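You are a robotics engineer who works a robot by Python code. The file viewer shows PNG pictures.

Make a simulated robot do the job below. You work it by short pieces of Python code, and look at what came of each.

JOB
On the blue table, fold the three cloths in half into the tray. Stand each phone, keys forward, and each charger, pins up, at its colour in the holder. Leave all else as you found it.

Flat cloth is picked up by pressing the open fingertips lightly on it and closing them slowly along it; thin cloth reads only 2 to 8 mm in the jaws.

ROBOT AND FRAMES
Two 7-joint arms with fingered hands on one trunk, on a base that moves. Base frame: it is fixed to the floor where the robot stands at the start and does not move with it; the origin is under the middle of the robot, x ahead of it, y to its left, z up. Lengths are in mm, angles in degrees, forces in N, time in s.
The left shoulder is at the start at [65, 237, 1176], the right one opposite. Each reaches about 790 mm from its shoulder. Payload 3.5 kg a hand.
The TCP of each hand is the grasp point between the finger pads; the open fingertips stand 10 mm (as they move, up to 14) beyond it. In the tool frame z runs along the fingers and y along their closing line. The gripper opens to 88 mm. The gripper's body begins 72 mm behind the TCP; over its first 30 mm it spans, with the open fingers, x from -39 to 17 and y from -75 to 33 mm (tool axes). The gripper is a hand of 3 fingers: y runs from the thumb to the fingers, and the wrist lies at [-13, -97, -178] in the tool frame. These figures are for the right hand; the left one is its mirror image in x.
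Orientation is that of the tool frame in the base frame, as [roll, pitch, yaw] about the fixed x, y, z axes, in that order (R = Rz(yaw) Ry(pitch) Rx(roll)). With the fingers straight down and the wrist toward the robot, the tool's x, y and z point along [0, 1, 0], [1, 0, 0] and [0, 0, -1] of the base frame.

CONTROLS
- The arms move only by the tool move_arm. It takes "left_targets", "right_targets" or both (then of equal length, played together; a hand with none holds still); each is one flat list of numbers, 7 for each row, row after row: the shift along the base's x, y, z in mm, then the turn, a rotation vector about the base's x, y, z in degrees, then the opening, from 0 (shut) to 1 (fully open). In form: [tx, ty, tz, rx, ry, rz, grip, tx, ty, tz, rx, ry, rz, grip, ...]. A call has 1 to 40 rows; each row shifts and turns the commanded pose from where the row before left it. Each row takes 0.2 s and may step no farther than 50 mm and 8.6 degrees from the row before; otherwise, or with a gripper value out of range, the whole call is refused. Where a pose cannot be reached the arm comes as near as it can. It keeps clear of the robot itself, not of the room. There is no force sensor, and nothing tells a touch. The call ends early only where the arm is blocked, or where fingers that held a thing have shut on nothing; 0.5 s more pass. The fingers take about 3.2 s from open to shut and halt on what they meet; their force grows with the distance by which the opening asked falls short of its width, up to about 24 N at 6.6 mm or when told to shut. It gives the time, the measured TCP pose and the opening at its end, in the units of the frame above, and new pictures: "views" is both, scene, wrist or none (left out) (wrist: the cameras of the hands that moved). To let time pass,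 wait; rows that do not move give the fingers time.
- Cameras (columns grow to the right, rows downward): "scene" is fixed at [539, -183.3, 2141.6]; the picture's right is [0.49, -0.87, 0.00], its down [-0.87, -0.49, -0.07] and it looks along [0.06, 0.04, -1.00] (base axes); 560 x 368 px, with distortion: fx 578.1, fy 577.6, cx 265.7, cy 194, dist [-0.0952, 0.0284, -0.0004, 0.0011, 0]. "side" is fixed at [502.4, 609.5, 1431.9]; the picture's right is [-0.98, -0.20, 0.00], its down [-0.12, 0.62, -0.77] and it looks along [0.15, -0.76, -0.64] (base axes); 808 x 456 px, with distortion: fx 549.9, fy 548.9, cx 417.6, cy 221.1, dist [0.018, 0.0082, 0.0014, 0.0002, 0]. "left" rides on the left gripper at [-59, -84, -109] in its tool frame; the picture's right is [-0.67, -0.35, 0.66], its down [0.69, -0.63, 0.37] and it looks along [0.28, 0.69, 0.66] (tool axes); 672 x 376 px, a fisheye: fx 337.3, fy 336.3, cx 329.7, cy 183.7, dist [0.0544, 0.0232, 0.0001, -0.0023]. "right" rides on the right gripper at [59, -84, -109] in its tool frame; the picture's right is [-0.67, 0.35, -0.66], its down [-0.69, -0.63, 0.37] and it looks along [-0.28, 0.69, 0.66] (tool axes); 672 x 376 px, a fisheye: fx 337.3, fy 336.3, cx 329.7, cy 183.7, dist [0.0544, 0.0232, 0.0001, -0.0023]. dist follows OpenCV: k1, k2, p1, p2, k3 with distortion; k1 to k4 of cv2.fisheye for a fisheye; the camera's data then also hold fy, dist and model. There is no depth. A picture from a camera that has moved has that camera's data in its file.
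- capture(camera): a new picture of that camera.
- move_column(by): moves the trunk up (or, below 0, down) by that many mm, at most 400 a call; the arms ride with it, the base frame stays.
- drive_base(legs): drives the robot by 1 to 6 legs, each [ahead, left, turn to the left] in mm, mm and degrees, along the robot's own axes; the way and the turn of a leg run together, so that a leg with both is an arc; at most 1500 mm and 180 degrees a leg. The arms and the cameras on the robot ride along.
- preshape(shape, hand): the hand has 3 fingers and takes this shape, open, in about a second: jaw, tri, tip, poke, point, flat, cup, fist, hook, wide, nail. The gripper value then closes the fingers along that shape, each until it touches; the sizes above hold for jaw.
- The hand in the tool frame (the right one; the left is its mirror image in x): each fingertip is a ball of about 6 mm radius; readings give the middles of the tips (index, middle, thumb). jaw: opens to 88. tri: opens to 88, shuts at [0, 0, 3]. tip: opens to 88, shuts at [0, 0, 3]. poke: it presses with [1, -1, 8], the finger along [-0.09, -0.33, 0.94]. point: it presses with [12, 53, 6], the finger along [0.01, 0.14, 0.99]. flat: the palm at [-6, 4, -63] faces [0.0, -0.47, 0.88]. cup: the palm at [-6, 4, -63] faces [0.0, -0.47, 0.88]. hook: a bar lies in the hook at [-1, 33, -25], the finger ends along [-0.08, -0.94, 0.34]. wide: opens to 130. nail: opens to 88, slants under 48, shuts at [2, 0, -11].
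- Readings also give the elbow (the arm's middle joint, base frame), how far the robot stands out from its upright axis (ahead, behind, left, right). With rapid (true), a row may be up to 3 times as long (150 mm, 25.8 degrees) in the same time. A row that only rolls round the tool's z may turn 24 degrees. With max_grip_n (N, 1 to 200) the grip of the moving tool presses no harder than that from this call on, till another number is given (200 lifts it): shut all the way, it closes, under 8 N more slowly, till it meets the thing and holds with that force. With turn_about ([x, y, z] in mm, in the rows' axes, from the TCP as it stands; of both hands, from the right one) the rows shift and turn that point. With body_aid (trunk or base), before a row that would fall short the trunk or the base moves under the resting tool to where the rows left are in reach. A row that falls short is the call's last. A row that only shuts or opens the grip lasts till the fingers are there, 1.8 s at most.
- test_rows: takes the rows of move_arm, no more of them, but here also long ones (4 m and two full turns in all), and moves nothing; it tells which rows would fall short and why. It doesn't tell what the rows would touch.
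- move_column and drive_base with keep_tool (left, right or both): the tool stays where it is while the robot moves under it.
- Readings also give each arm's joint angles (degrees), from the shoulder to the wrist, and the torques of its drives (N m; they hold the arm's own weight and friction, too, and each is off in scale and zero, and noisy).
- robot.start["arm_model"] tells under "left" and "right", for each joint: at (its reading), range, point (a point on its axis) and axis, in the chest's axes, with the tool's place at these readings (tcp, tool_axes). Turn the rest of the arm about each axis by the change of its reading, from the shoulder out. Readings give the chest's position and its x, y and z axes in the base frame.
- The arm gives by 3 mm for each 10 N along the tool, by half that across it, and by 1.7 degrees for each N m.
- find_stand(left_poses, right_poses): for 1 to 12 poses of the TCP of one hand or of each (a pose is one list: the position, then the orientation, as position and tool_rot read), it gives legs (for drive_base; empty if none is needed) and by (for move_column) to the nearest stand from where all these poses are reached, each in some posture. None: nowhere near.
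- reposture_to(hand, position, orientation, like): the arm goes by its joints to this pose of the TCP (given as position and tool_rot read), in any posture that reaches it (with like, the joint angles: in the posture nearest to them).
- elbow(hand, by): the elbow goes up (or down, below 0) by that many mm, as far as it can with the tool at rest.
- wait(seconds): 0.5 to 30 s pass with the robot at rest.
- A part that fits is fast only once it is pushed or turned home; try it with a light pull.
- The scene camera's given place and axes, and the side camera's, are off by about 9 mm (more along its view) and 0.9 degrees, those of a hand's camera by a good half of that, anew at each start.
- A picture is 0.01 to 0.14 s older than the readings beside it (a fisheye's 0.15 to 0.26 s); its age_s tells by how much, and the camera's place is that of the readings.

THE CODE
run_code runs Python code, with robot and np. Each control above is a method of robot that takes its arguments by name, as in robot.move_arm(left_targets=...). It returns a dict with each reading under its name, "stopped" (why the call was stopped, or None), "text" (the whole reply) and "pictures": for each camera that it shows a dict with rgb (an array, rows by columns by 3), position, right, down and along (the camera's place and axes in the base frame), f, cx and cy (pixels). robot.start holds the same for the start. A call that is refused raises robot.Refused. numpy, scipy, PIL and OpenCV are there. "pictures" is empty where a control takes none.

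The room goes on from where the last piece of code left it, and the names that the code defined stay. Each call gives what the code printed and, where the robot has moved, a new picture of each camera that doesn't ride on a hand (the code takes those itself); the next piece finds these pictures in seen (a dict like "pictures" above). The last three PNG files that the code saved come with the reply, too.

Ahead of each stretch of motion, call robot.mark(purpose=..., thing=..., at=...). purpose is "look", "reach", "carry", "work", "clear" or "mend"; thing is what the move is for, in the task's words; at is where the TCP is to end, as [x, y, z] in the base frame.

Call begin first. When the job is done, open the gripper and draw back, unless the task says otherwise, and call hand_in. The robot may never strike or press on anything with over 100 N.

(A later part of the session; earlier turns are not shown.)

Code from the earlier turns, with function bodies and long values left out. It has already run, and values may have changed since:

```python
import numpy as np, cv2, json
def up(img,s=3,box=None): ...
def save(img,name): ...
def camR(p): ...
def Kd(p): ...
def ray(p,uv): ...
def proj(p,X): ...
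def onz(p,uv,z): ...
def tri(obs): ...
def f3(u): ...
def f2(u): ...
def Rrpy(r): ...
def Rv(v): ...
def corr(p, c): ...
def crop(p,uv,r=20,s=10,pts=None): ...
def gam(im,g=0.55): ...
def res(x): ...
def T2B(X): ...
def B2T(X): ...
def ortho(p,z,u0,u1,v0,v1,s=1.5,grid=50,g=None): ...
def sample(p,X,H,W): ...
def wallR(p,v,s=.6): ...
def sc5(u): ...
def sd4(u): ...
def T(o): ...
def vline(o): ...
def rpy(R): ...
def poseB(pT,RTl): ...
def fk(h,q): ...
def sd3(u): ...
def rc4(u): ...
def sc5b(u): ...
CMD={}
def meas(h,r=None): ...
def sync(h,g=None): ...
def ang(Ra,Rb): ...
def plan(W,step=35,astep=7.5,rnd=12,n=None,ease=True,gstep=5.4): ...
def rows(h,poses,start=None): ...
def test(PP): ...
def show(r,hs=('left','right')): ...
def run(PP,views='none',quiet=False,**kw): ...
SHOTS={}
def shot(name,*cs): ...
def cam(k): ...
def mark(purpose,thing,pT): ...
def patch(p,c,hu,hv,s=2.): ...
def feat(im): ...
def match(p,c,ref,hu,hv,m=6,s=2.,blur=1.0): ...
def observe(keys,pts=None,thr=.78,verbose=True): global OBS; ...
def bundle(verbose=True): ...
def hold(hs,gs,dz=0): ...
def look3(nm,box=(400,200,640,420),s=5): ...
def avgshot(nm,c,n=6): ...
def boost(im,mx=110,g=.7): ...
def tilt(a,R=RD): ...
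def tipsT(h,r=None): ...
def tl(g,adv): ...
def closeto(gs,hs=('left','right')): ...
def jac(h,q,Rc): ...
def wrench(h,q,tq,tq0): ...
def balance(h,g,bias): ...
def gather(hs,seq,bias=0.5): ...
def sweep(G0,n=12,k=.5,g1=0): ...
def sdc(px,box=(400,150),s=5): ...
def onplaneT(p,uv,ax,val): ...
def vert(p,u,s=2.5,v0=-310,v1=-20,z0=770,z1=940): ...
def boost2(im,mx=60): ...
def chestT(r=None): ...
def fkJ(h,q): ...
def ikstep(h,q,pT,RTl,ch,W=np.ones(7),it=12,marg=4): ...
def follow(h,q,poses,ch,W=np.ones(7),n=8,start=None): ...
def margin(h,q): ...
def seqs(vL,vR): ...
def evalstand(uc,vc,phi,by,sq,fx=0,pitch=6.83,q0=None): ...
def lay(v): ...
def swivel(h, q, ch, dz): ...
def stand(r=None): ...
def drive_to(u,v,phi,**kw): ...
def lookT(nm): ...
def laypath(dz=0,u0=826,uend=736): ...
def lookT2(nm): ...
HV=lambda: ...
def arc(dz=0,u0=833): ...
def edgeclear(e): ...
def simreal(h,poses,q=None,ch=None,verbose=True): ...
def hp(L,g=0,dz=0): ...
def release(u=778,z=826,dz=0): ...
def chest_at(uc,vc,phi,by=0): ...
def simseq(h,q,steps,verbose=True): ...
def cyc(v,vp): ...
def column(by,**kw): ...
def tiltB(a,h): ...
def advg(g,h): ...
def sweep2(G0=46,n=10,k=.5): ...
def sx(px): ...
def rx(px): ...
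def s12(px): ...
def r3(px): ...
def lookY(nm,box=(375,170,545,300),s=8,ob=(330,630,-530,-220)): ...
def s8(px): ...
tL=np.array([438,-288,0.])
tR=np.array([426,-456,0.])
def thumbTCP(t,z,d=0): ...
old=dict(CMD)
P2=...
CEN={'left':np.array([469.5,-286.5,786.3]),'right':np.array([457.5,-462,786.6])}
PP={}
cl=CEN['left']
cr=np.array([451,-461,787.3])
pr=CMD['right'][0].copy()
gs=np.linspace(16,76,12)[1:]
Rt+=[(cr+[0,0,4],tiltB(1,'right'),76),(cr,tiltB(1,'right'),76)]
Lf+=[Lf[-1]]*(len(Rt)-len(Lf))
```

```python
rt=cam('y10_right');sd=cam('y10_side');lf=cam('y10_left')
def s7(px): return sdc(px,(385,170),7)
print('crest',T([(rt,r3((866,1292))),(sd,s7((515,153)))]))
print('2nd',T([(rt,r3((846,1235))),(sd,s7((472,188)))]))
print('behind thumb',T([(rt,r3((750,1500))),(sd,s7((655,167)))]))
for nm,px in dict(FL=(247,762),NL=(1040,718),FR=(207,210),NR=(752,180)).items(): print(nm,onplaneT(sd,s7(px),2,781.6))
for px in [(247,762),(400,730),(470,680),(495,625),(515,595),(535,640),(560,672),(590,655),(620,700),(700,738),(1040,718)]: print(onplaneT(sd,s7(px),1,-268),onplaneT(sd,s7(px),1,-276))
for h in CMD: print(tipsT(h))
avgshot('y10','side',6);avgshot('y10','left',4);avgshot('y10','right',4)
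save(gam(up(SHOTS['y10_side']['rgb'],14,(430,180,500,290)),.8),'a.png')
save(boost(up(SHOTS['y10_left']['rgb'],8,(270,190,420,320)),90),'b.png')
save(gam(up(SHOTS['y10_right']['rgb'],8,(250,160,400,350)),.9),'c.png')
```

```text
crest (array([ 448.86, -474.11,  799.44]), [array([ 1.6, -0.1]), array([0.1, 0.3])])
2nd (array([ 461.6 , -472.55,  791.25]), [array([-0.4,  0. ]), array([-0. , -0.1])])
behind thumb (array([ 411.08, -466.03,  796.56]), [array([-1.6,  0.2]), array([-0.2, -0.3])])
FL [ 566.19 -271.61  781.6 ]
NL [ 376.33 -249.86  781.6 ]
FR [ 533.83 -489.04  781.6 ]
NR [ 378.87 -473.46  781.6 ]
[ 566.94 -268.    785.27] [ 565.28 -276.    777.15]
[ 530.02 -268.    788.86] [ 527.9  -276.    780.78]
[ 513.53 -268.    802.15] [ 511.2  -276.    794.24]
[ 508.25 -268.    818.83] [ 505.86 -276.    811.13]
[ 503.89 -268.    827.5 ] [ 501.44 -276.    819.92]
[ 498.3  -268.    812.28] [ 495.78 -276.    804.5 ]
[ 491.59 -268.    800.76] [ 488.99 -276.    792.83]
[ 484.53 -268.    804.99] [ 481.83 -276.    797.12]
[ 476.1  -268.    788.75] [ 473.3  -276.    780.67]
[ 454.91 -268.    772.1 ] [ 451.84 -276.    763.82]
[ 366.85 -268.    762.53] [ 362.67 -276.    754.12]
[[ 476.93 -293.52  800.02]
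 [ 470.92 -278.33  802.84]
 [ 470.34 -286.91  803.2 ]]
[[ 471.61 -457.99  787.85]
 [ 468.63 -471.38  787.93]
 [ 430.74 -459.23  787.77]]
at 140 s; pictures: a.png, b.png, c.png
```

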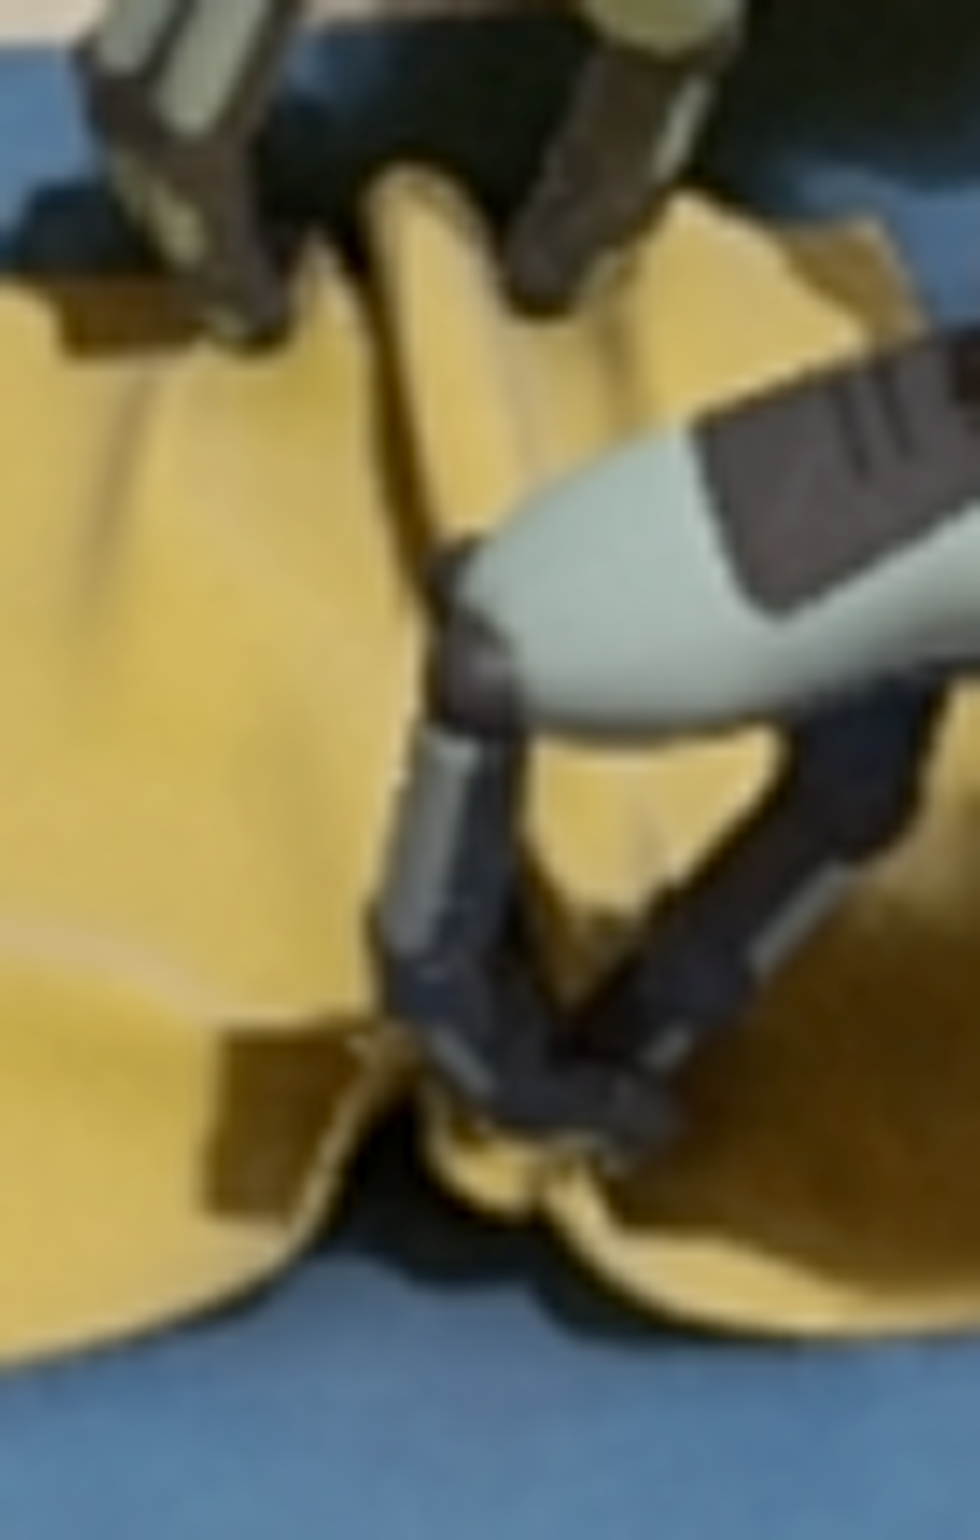

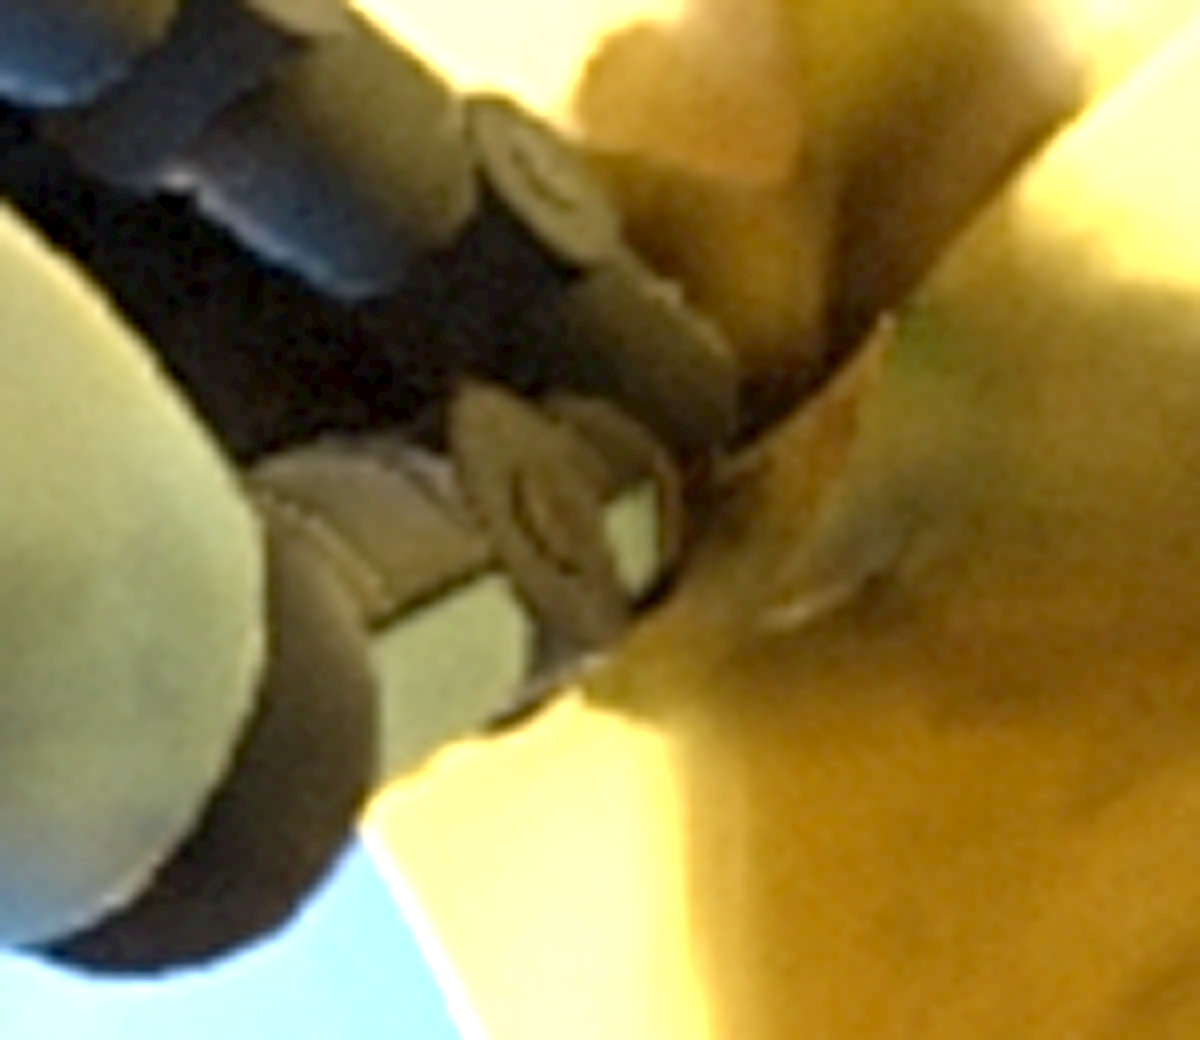

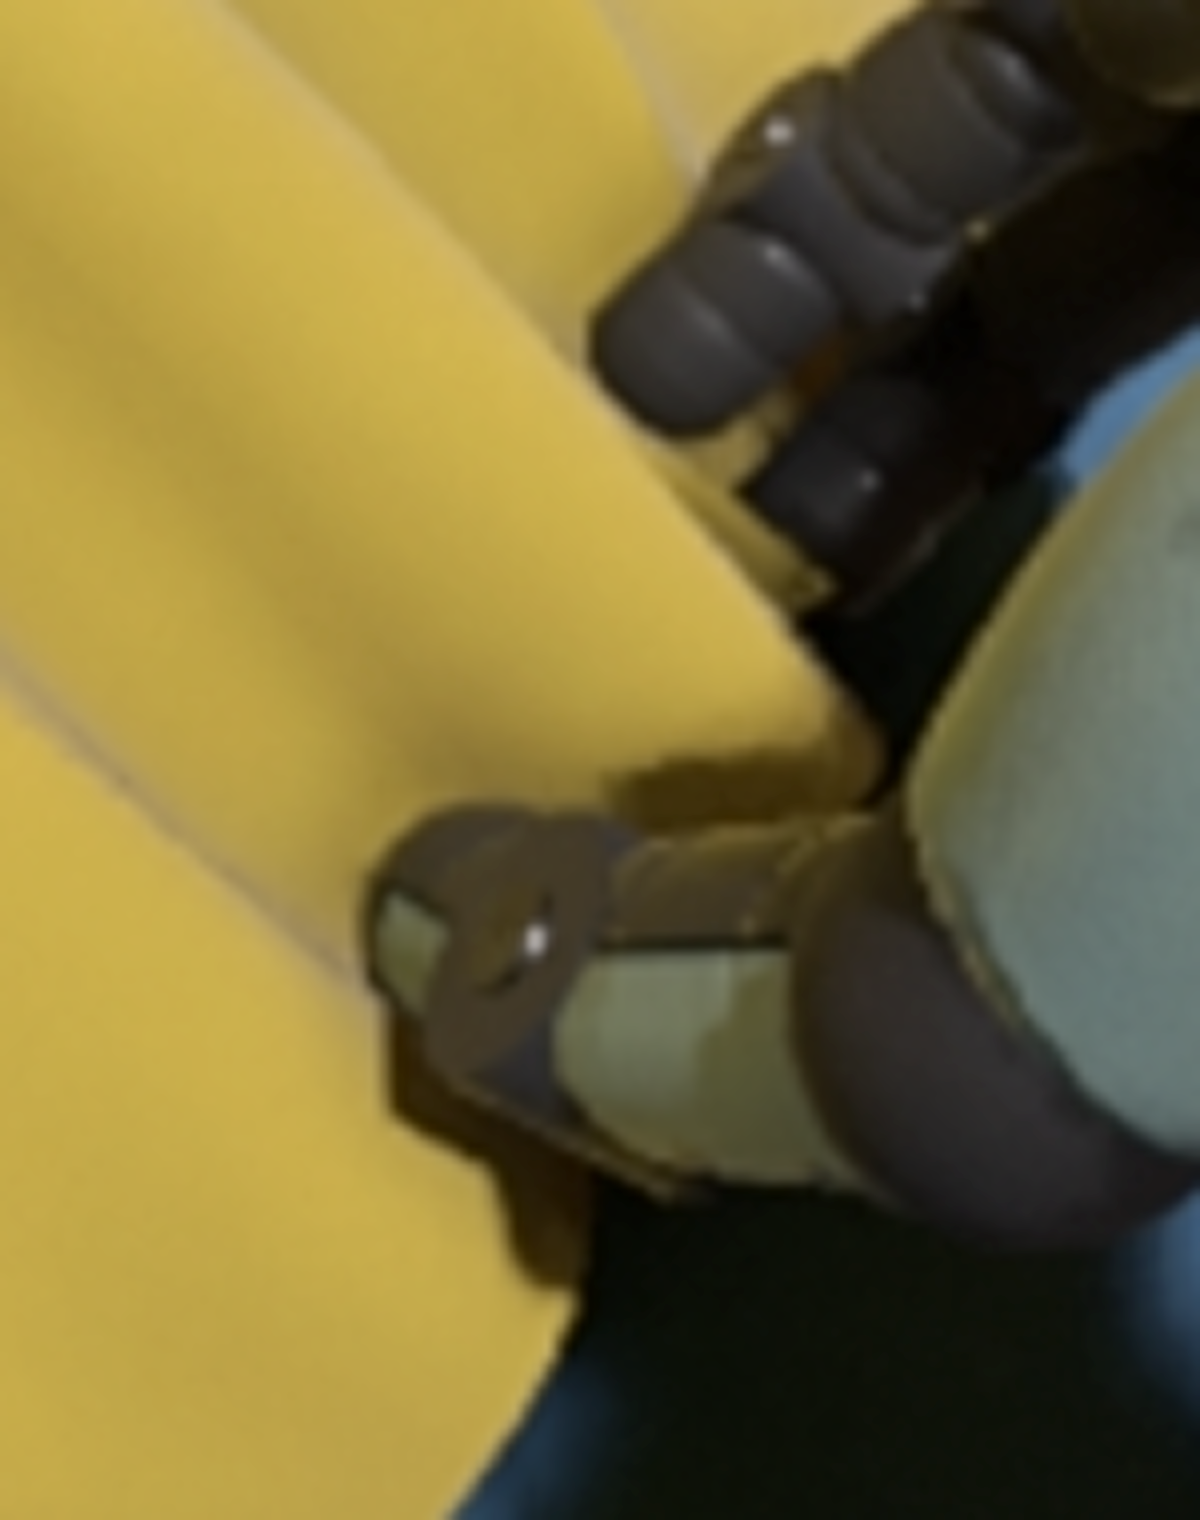

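```python
cr=CMD['right'][0].copy();cl=CMD['left'][0].copy()
Rt=[(np.array([cr[0]+du,cr[1],z]),tiltB(a,'right'),g) for du,z,a,g in [(0,788,2,32),(0,788.8,2.3,26),(0,789.3,2.8,20),(0,789.6,3.3,14),(0,789.8,3.8,8),(0,790,4,0),(0,790.05,4,0),(0,792,4,0),(0,797,4.5,0),(0,804,5,0),(0,812,5,0),(0,821,5,0),(0,830,5,0),(0,836,5,0)]]
Lf=[(cl+[0,0,dz],tiltB(4,'left'),0) for dz in [0,0,0,0,0,0,0,1,4,10,18,28,37,43]]
r=run({'left':Lf,'right':Rt})
lookY('y11',box=(385,150,565,300),s=7)
```

```text
left at [ 469.38 -287.07  845.8 ] err [-0.12 -0.57 -0.5 ] rot [-0.29  0.13  0.1 ] open 0.4 elbow [272.19 -28.23 879.  ] q [16.0, 12.3, -40.1, 127.0, 26.1, -127.7, 96.5]
   tips [[-6.0, 8.3, 3.7], [8.6, 1.2, 0.3], [0.0, 1.4, 0.0]] tq [7.22, -0.23, 0.88, 5.26, -0.44, -0.06, 0.11]
right at [ 448.25 -461.97  835.5 ] err [ 0.13 -0.97 -0.5 ] rot [-0.2   0.02  0.1 ] open 0.0 elbow [ 101.66 -575.84  880.  ] q [14.7, 13.9, -31.3, 123.5, 28.9, -102.2, 59.3]
   tips [[4.8, 0.2, 3.3], [-9.9, -1.5, 2.6], [1.0, -12.0, 2.0]] tq [6.38, -0.87, 1.37, 4.83, -0.2, 0.2, 0.08]
t 142.8 chest [  81.15 -263.64 1173.4 ] travel [-249.0, 205.0]
at 143 s; pictures: scene, side, a.png, b.png, c.png
```

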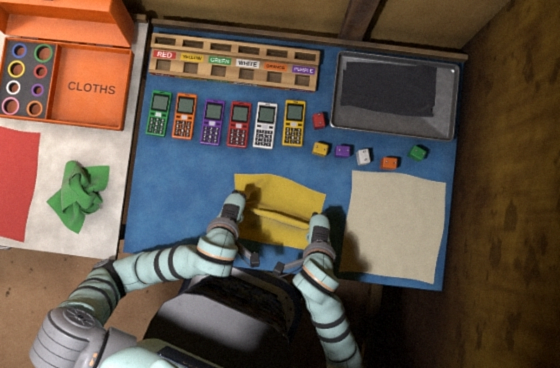

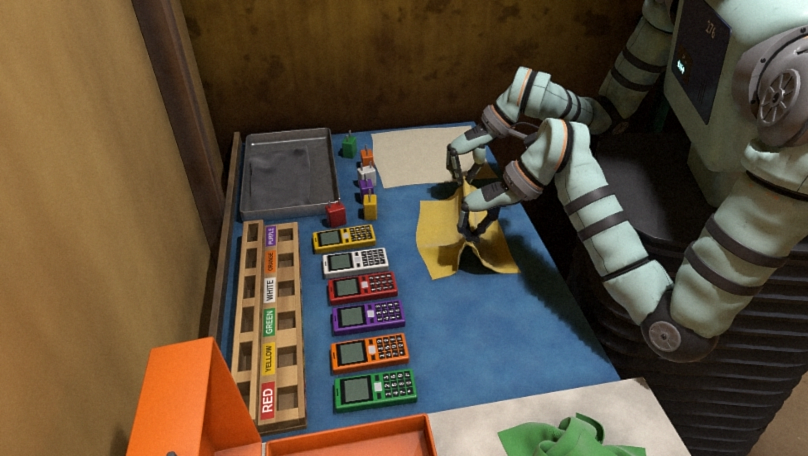

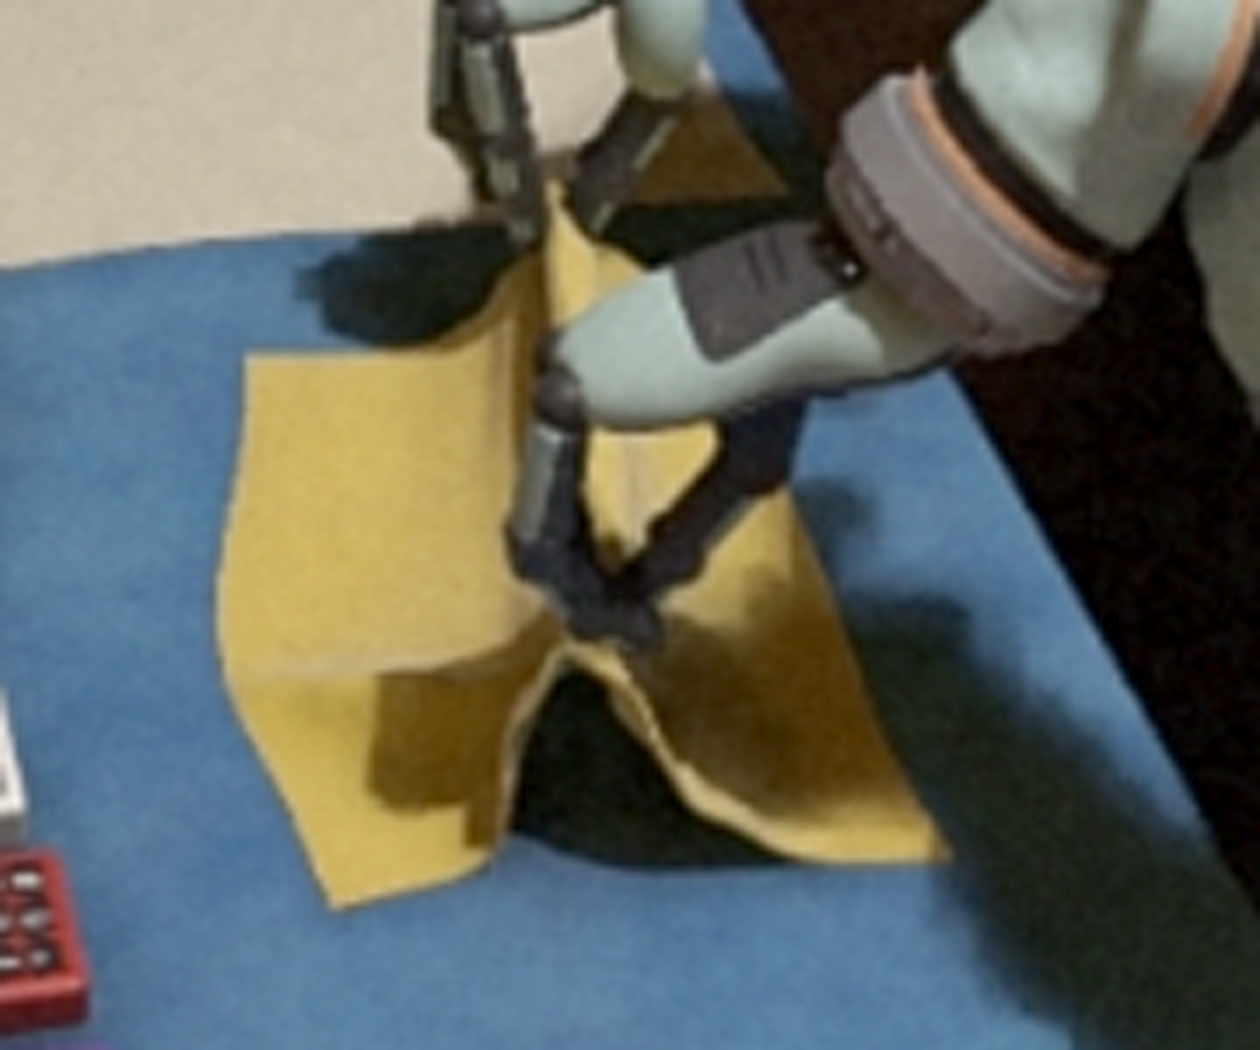

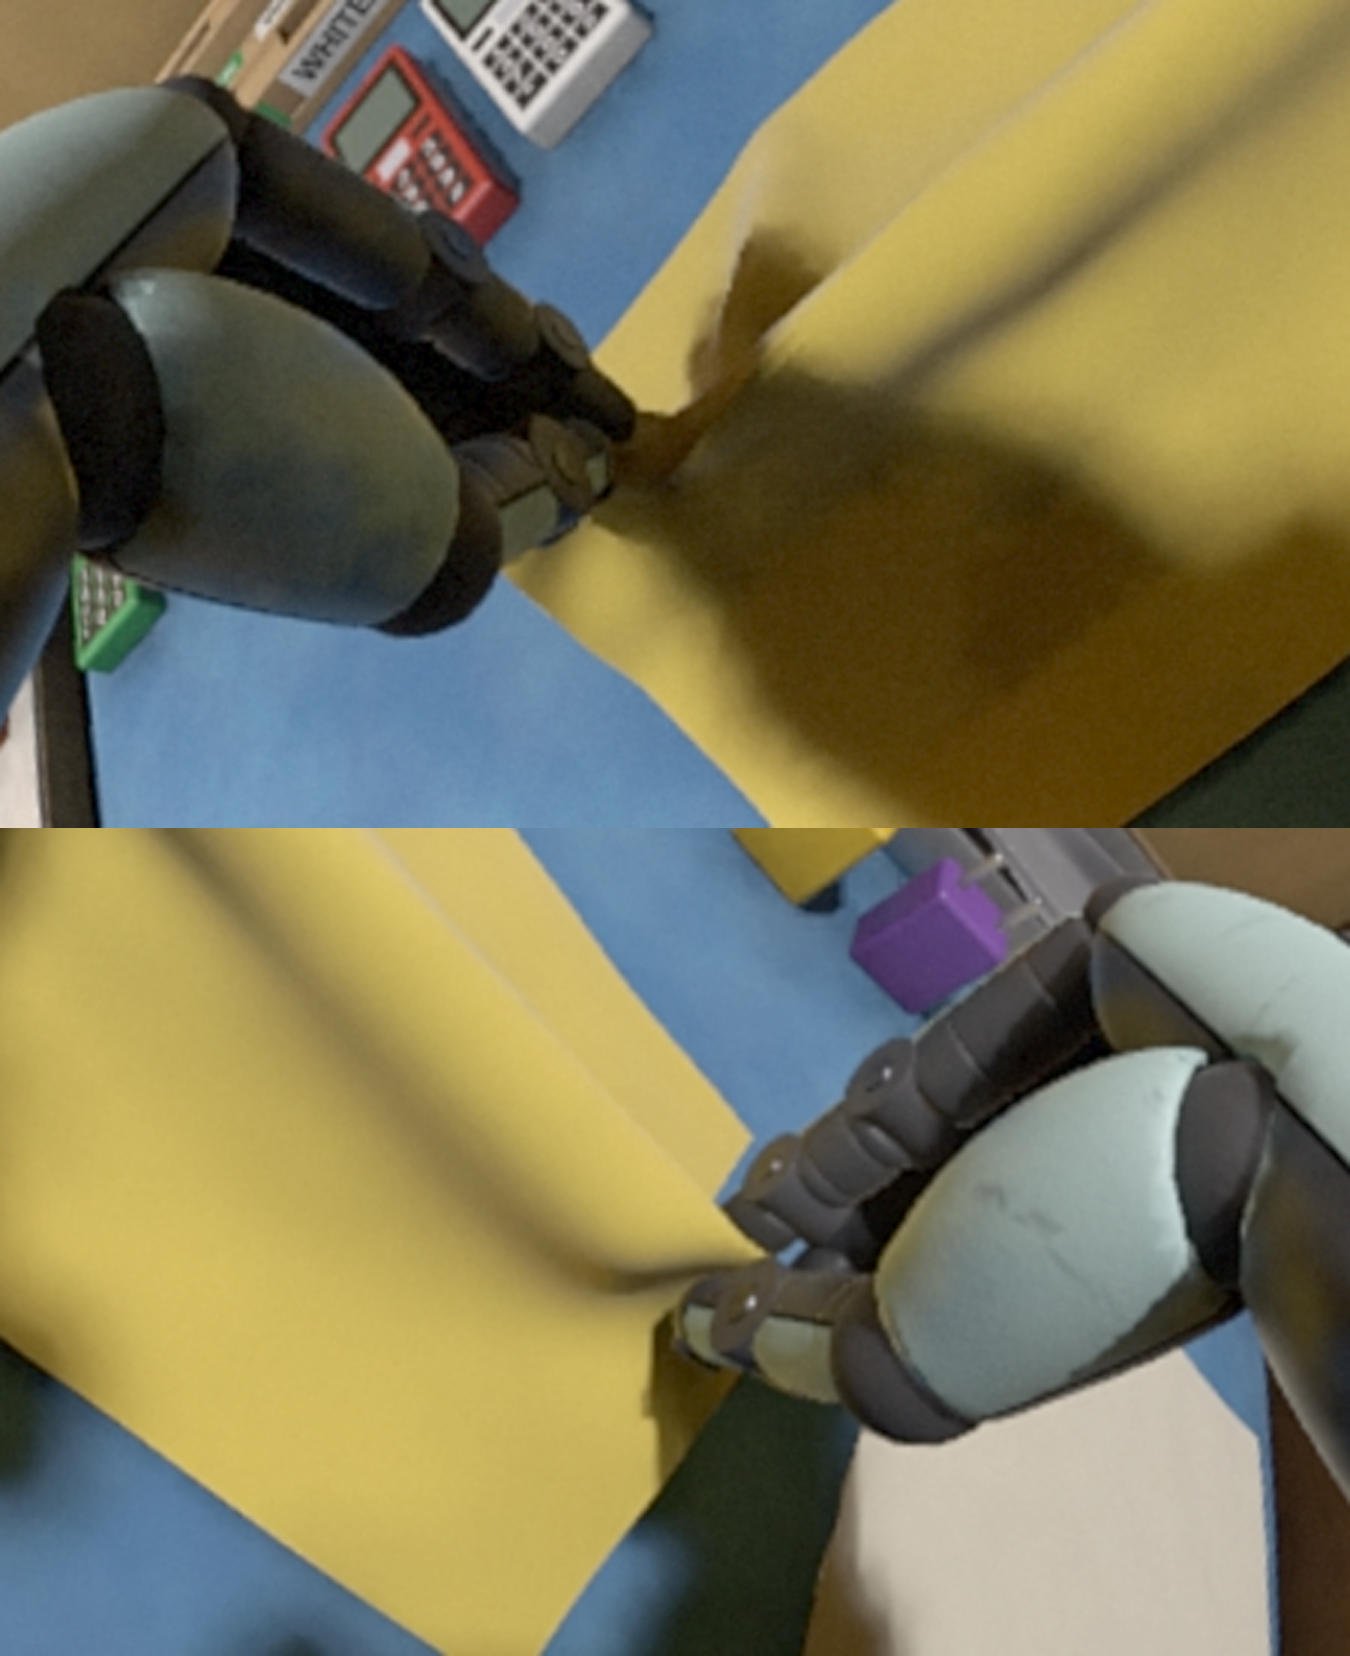

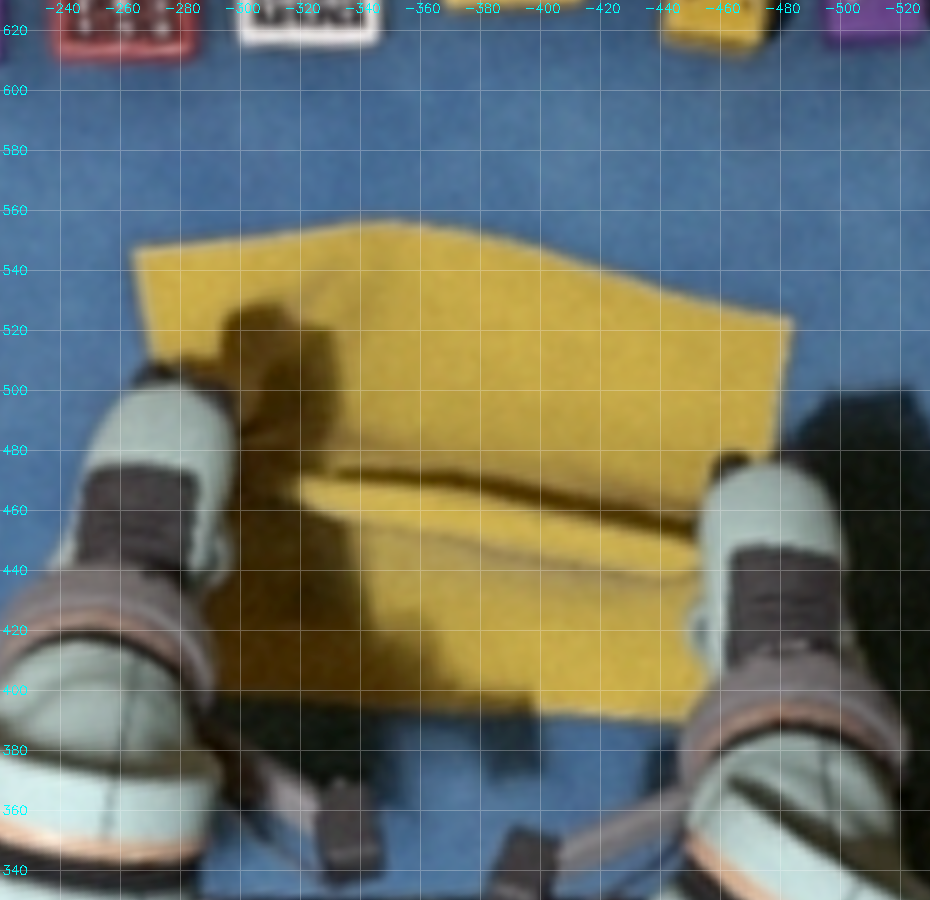

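```python
mark('carry','yellow cloth',(510,-420,950))
W={'left':[((474,-292,900),tiltB(9,'left'),0),((505,-332.5,950),tilt(17),0)],
   'right':[((460,-467.5,895),tiltB(9,'right'),0),((505,-507.5,948),tilt(17),0)]}
PP=plan(W,step=[18,22]);print(len(PP['left']))
for h in PP: simreal(h,W[h])
r=run(PP)
shot('y12','scene','left','right');avgshot('y12','side',4)
save(gam(up(SHOTS['y12_side']['rgb'],7,(370,80,550,260)),.8),'a.png')
save(gam(np.vstack([up(SHOTS['y12_left']['rgb'],2),up(SHOTS['y12_right']['rgb'],2)]),.7),'b.png')
```

```text
9
   l [ 474 -292  900] e 0 d 295 m 13 el [276. -59. 880.] edge 113 q [  19.    7.  -38.  131.   25. -136.   94.]
   l [ 505. -332.  950.] e 0 d 328 m 20 el [ 307. -114.  898.] edge 120 q [  29.    0.  -39.  124.   18. -140.   98.]
   r [ 460. -468.  895.] e 0 d 308 m 16 el [ 126. -562.  883.] edge 228 q [  18.   10.  -26.  128.   33. -111.   58.]
   r [ 505. -508.  948.] e 0 d 316 m 18 el [ 158. -613.  908.] edge 213 q [  26.   18.  -19.  126.   42. -102.   52.]
left at [ 504.94 -332.41  949.3 ] err [-0.06  0.09 -0.7 ] rot [-0.  -0.2 -0.1] open 0.4 elbow [ 304.46 -114.35  897.  ] q [28.3, -0.1, -39.1, 124.5, 17.4, -140.1, 97.5]
   tips [[-6.0, 8.3, 3.7], [8.6, 1.2, 0.3], [0.7, 3.2, -1.0]] tq [9.03, -1.45, 0.49, 5.48, -0.35, -0.04, 0.14]
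right at [ 505.52 -508.25  946.8 ] err [ 0.52 -0.75 -1.2 ] rot [-0.2  0.  -0.3] open 0.0 elbow [ 158.6  -615.91  909.  ] q [26.5, 18.8, -19.4, 127.2, 41.9, -102.2, 53.1]
   tips [[4.8, 0.2, 3.3], [-9.9, -1.5, 2.6], [1.0, -12.0, 2.0]] tq [8.12, 0.9, 2.35, 3.88, -0.12, 0.3, 0.08]
t 145.7 chest [  81.55 -264.24 1173.4 ] travel [-249.0, 205.0]
at 146 s; pictures: scene, side, a.png, b.png
```

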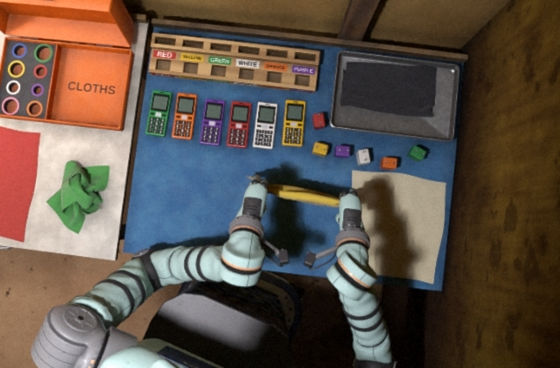

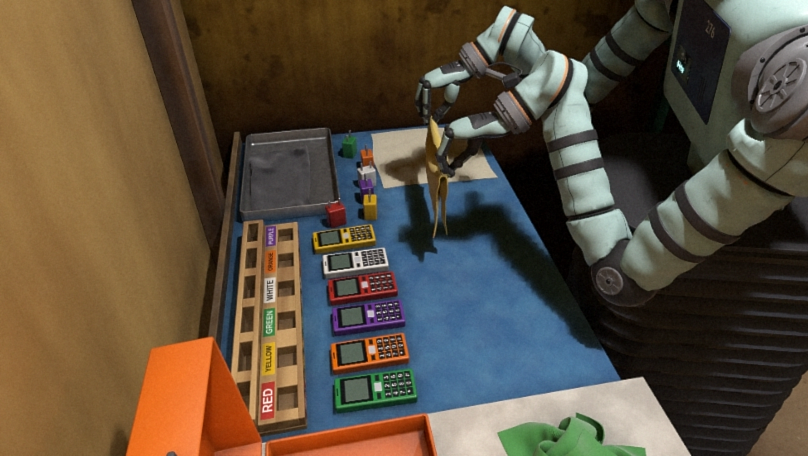

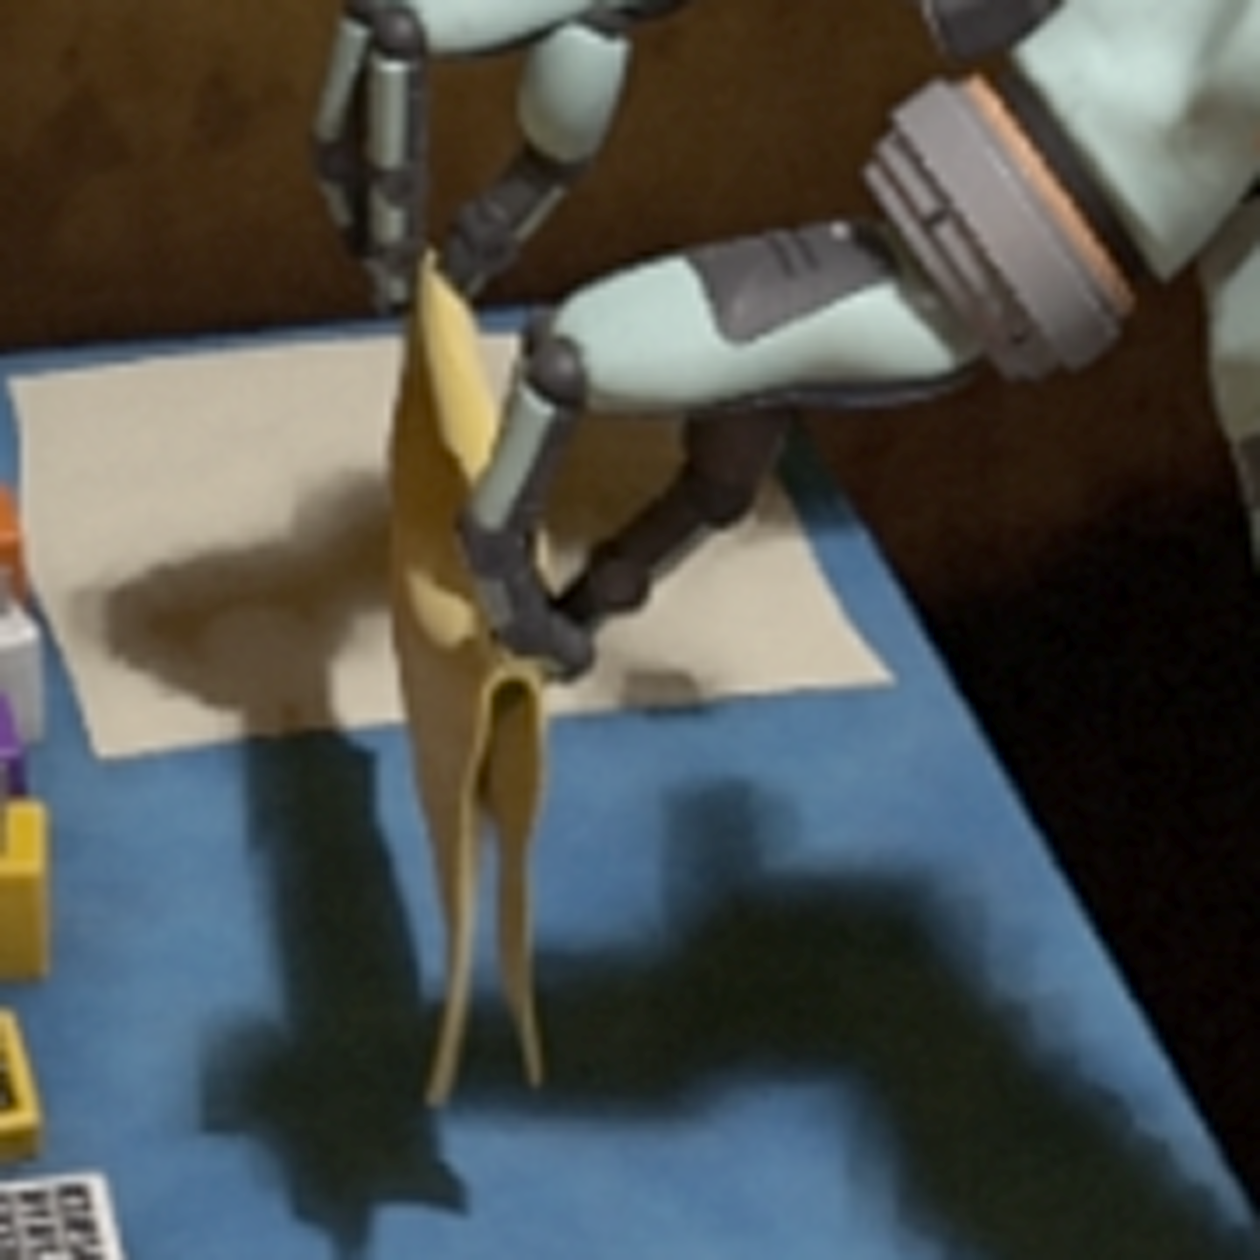

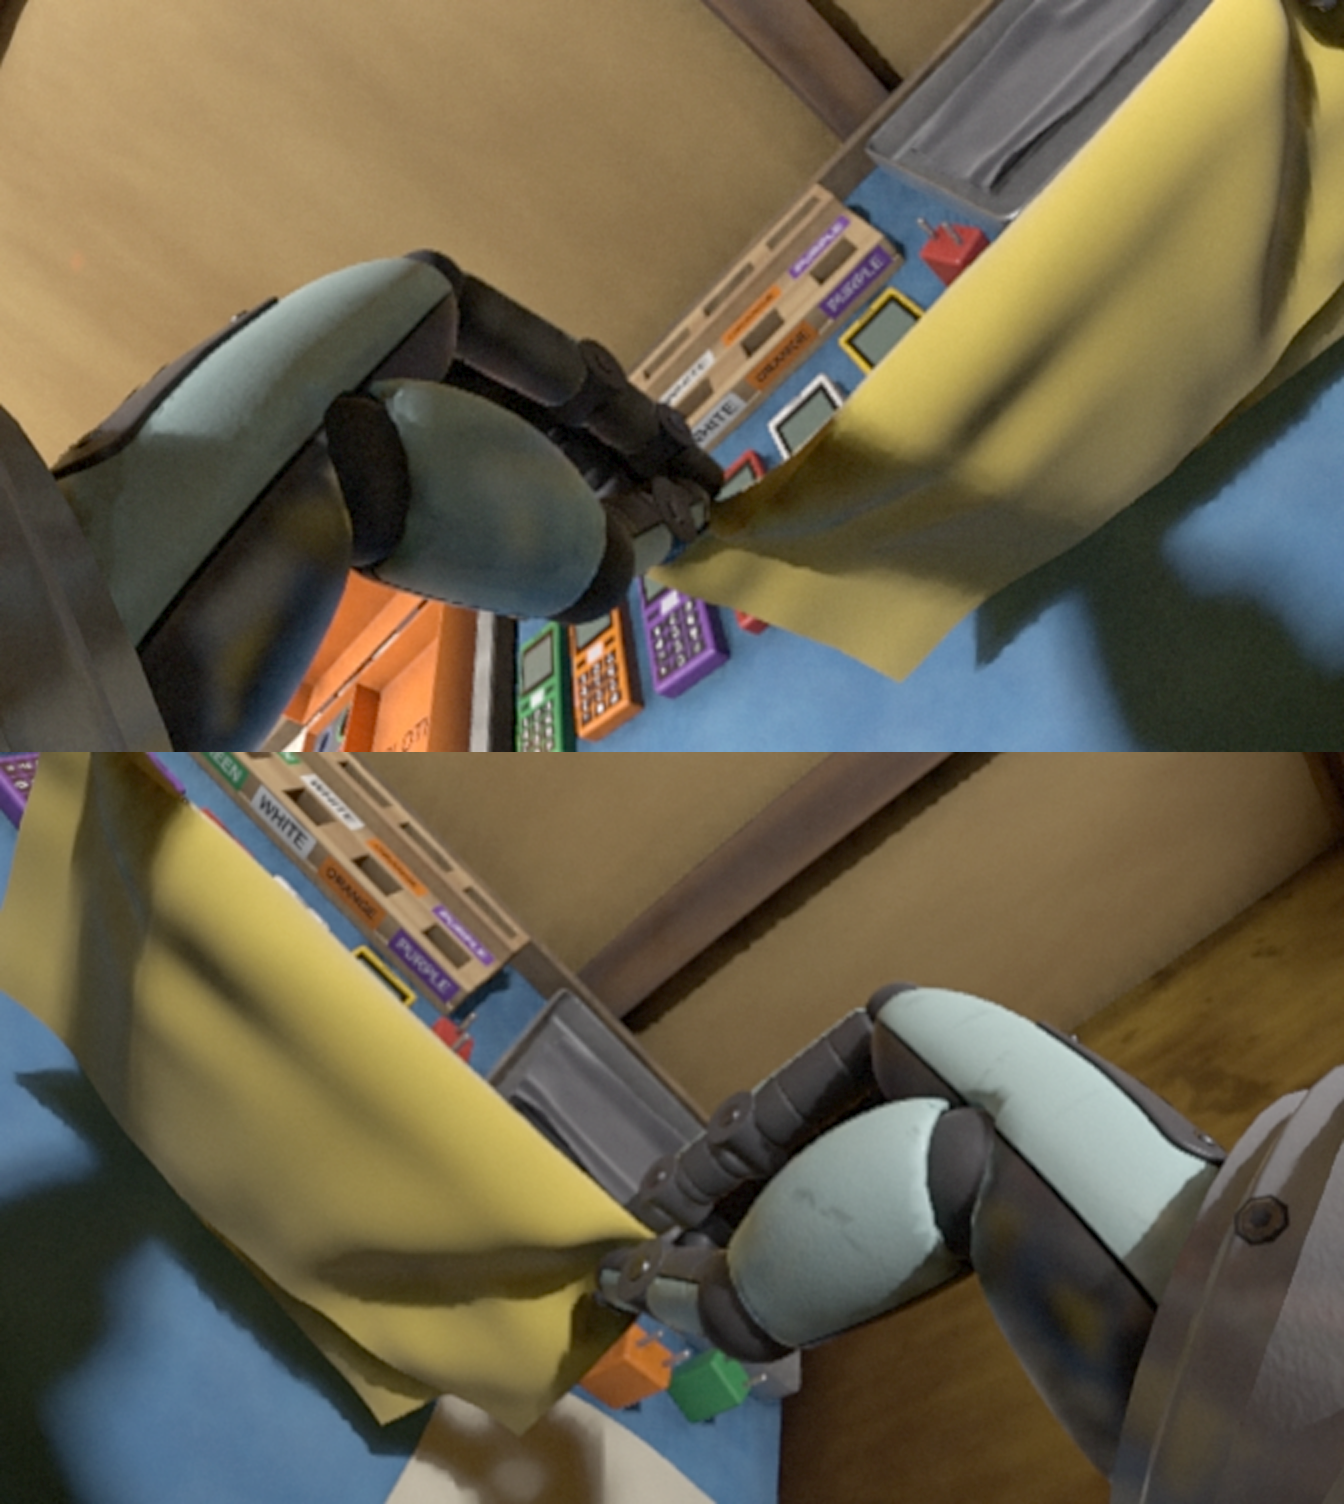

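```python
rt=cam('y12_right');sd=cam('y12_side');lf=cam('y12_left');sc=cam('y12_scene')
def s7(px): return sdc(px,(370,80),7)
print('NL',T([(lf,f2((902,681))),(sd,s7((537,1087)))]))
print('FL',[onplaneT(sd,s7((438,1104)),1,v) for v in (-305,-312,-320,-328)])
print('apexL',[onplaneT(sd,s7((510,672)),1,v) for v in (-305,-312,-320)])
for nm,px in dict(NR=(522,1433-752),FR=(384,1424-752)).items(): print(nm,[onplaneT(rt,f2(px),0,u) for u in (480,490,500,510,520)])
print('FR side',[onplaneT(sd,s7((395,610)),1,v) for v in (-500,-515,-530)])
save(gam(ortho(sc,880,440,580,-560,-280,4,20),.8),'a.png')
save(gam(up(SHOTS['y12_left']['rgb'],5,(470,0,672,250)),.8),'b.png')
save(gam(up(SHOTS['y12_right']['rgb'],5,(80,200,340,376)),.8),'c.png')
```

```text
NL (array([ 511.83, -316.42,  830.28]), [array([-0. , -0.4]), array([0.1, 0.1])])
FL [array([ 539.09, -305.  ,  839.08]), array([ 537.43, -312.  ,  832.93]), array([ 535.53, -320.  ,  825.9 ]), array([ 533.64, -328.  ,  818.87])]
apexL [array([ 525.5 , -305.  ,  960.07]), array([ 523.7 , -312.  ,  955.18]), array([ 521.64, -320.  ,  949.59])]
NR [array([ 480.  , -522.07,  893.99]), array([ 490.  , -530.47,  878.97]), array([ 500.  , -538.87,  863.94]), array([ 510.  , -547.28,  848.92]), array([ 520.  , -555.68,  833.9 ])]
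FR [array([ 480.  , -501.25,  857.18]), array([ 490.  , -507.29,  837.98]), array([ 500.  , -513.33,  818.77]), array([ 510.  , -519.37,  799.57]), array([ 520.  , -525.41,  780.37])]
FR side [array([ 508.46, -500.  ,  848.59]), array([ 505.18, -515.  ,  838.54]), array([ 501.89, -530.  ,  828.49])]
at 146 s; pictures: a.png, b.png, c.png
```

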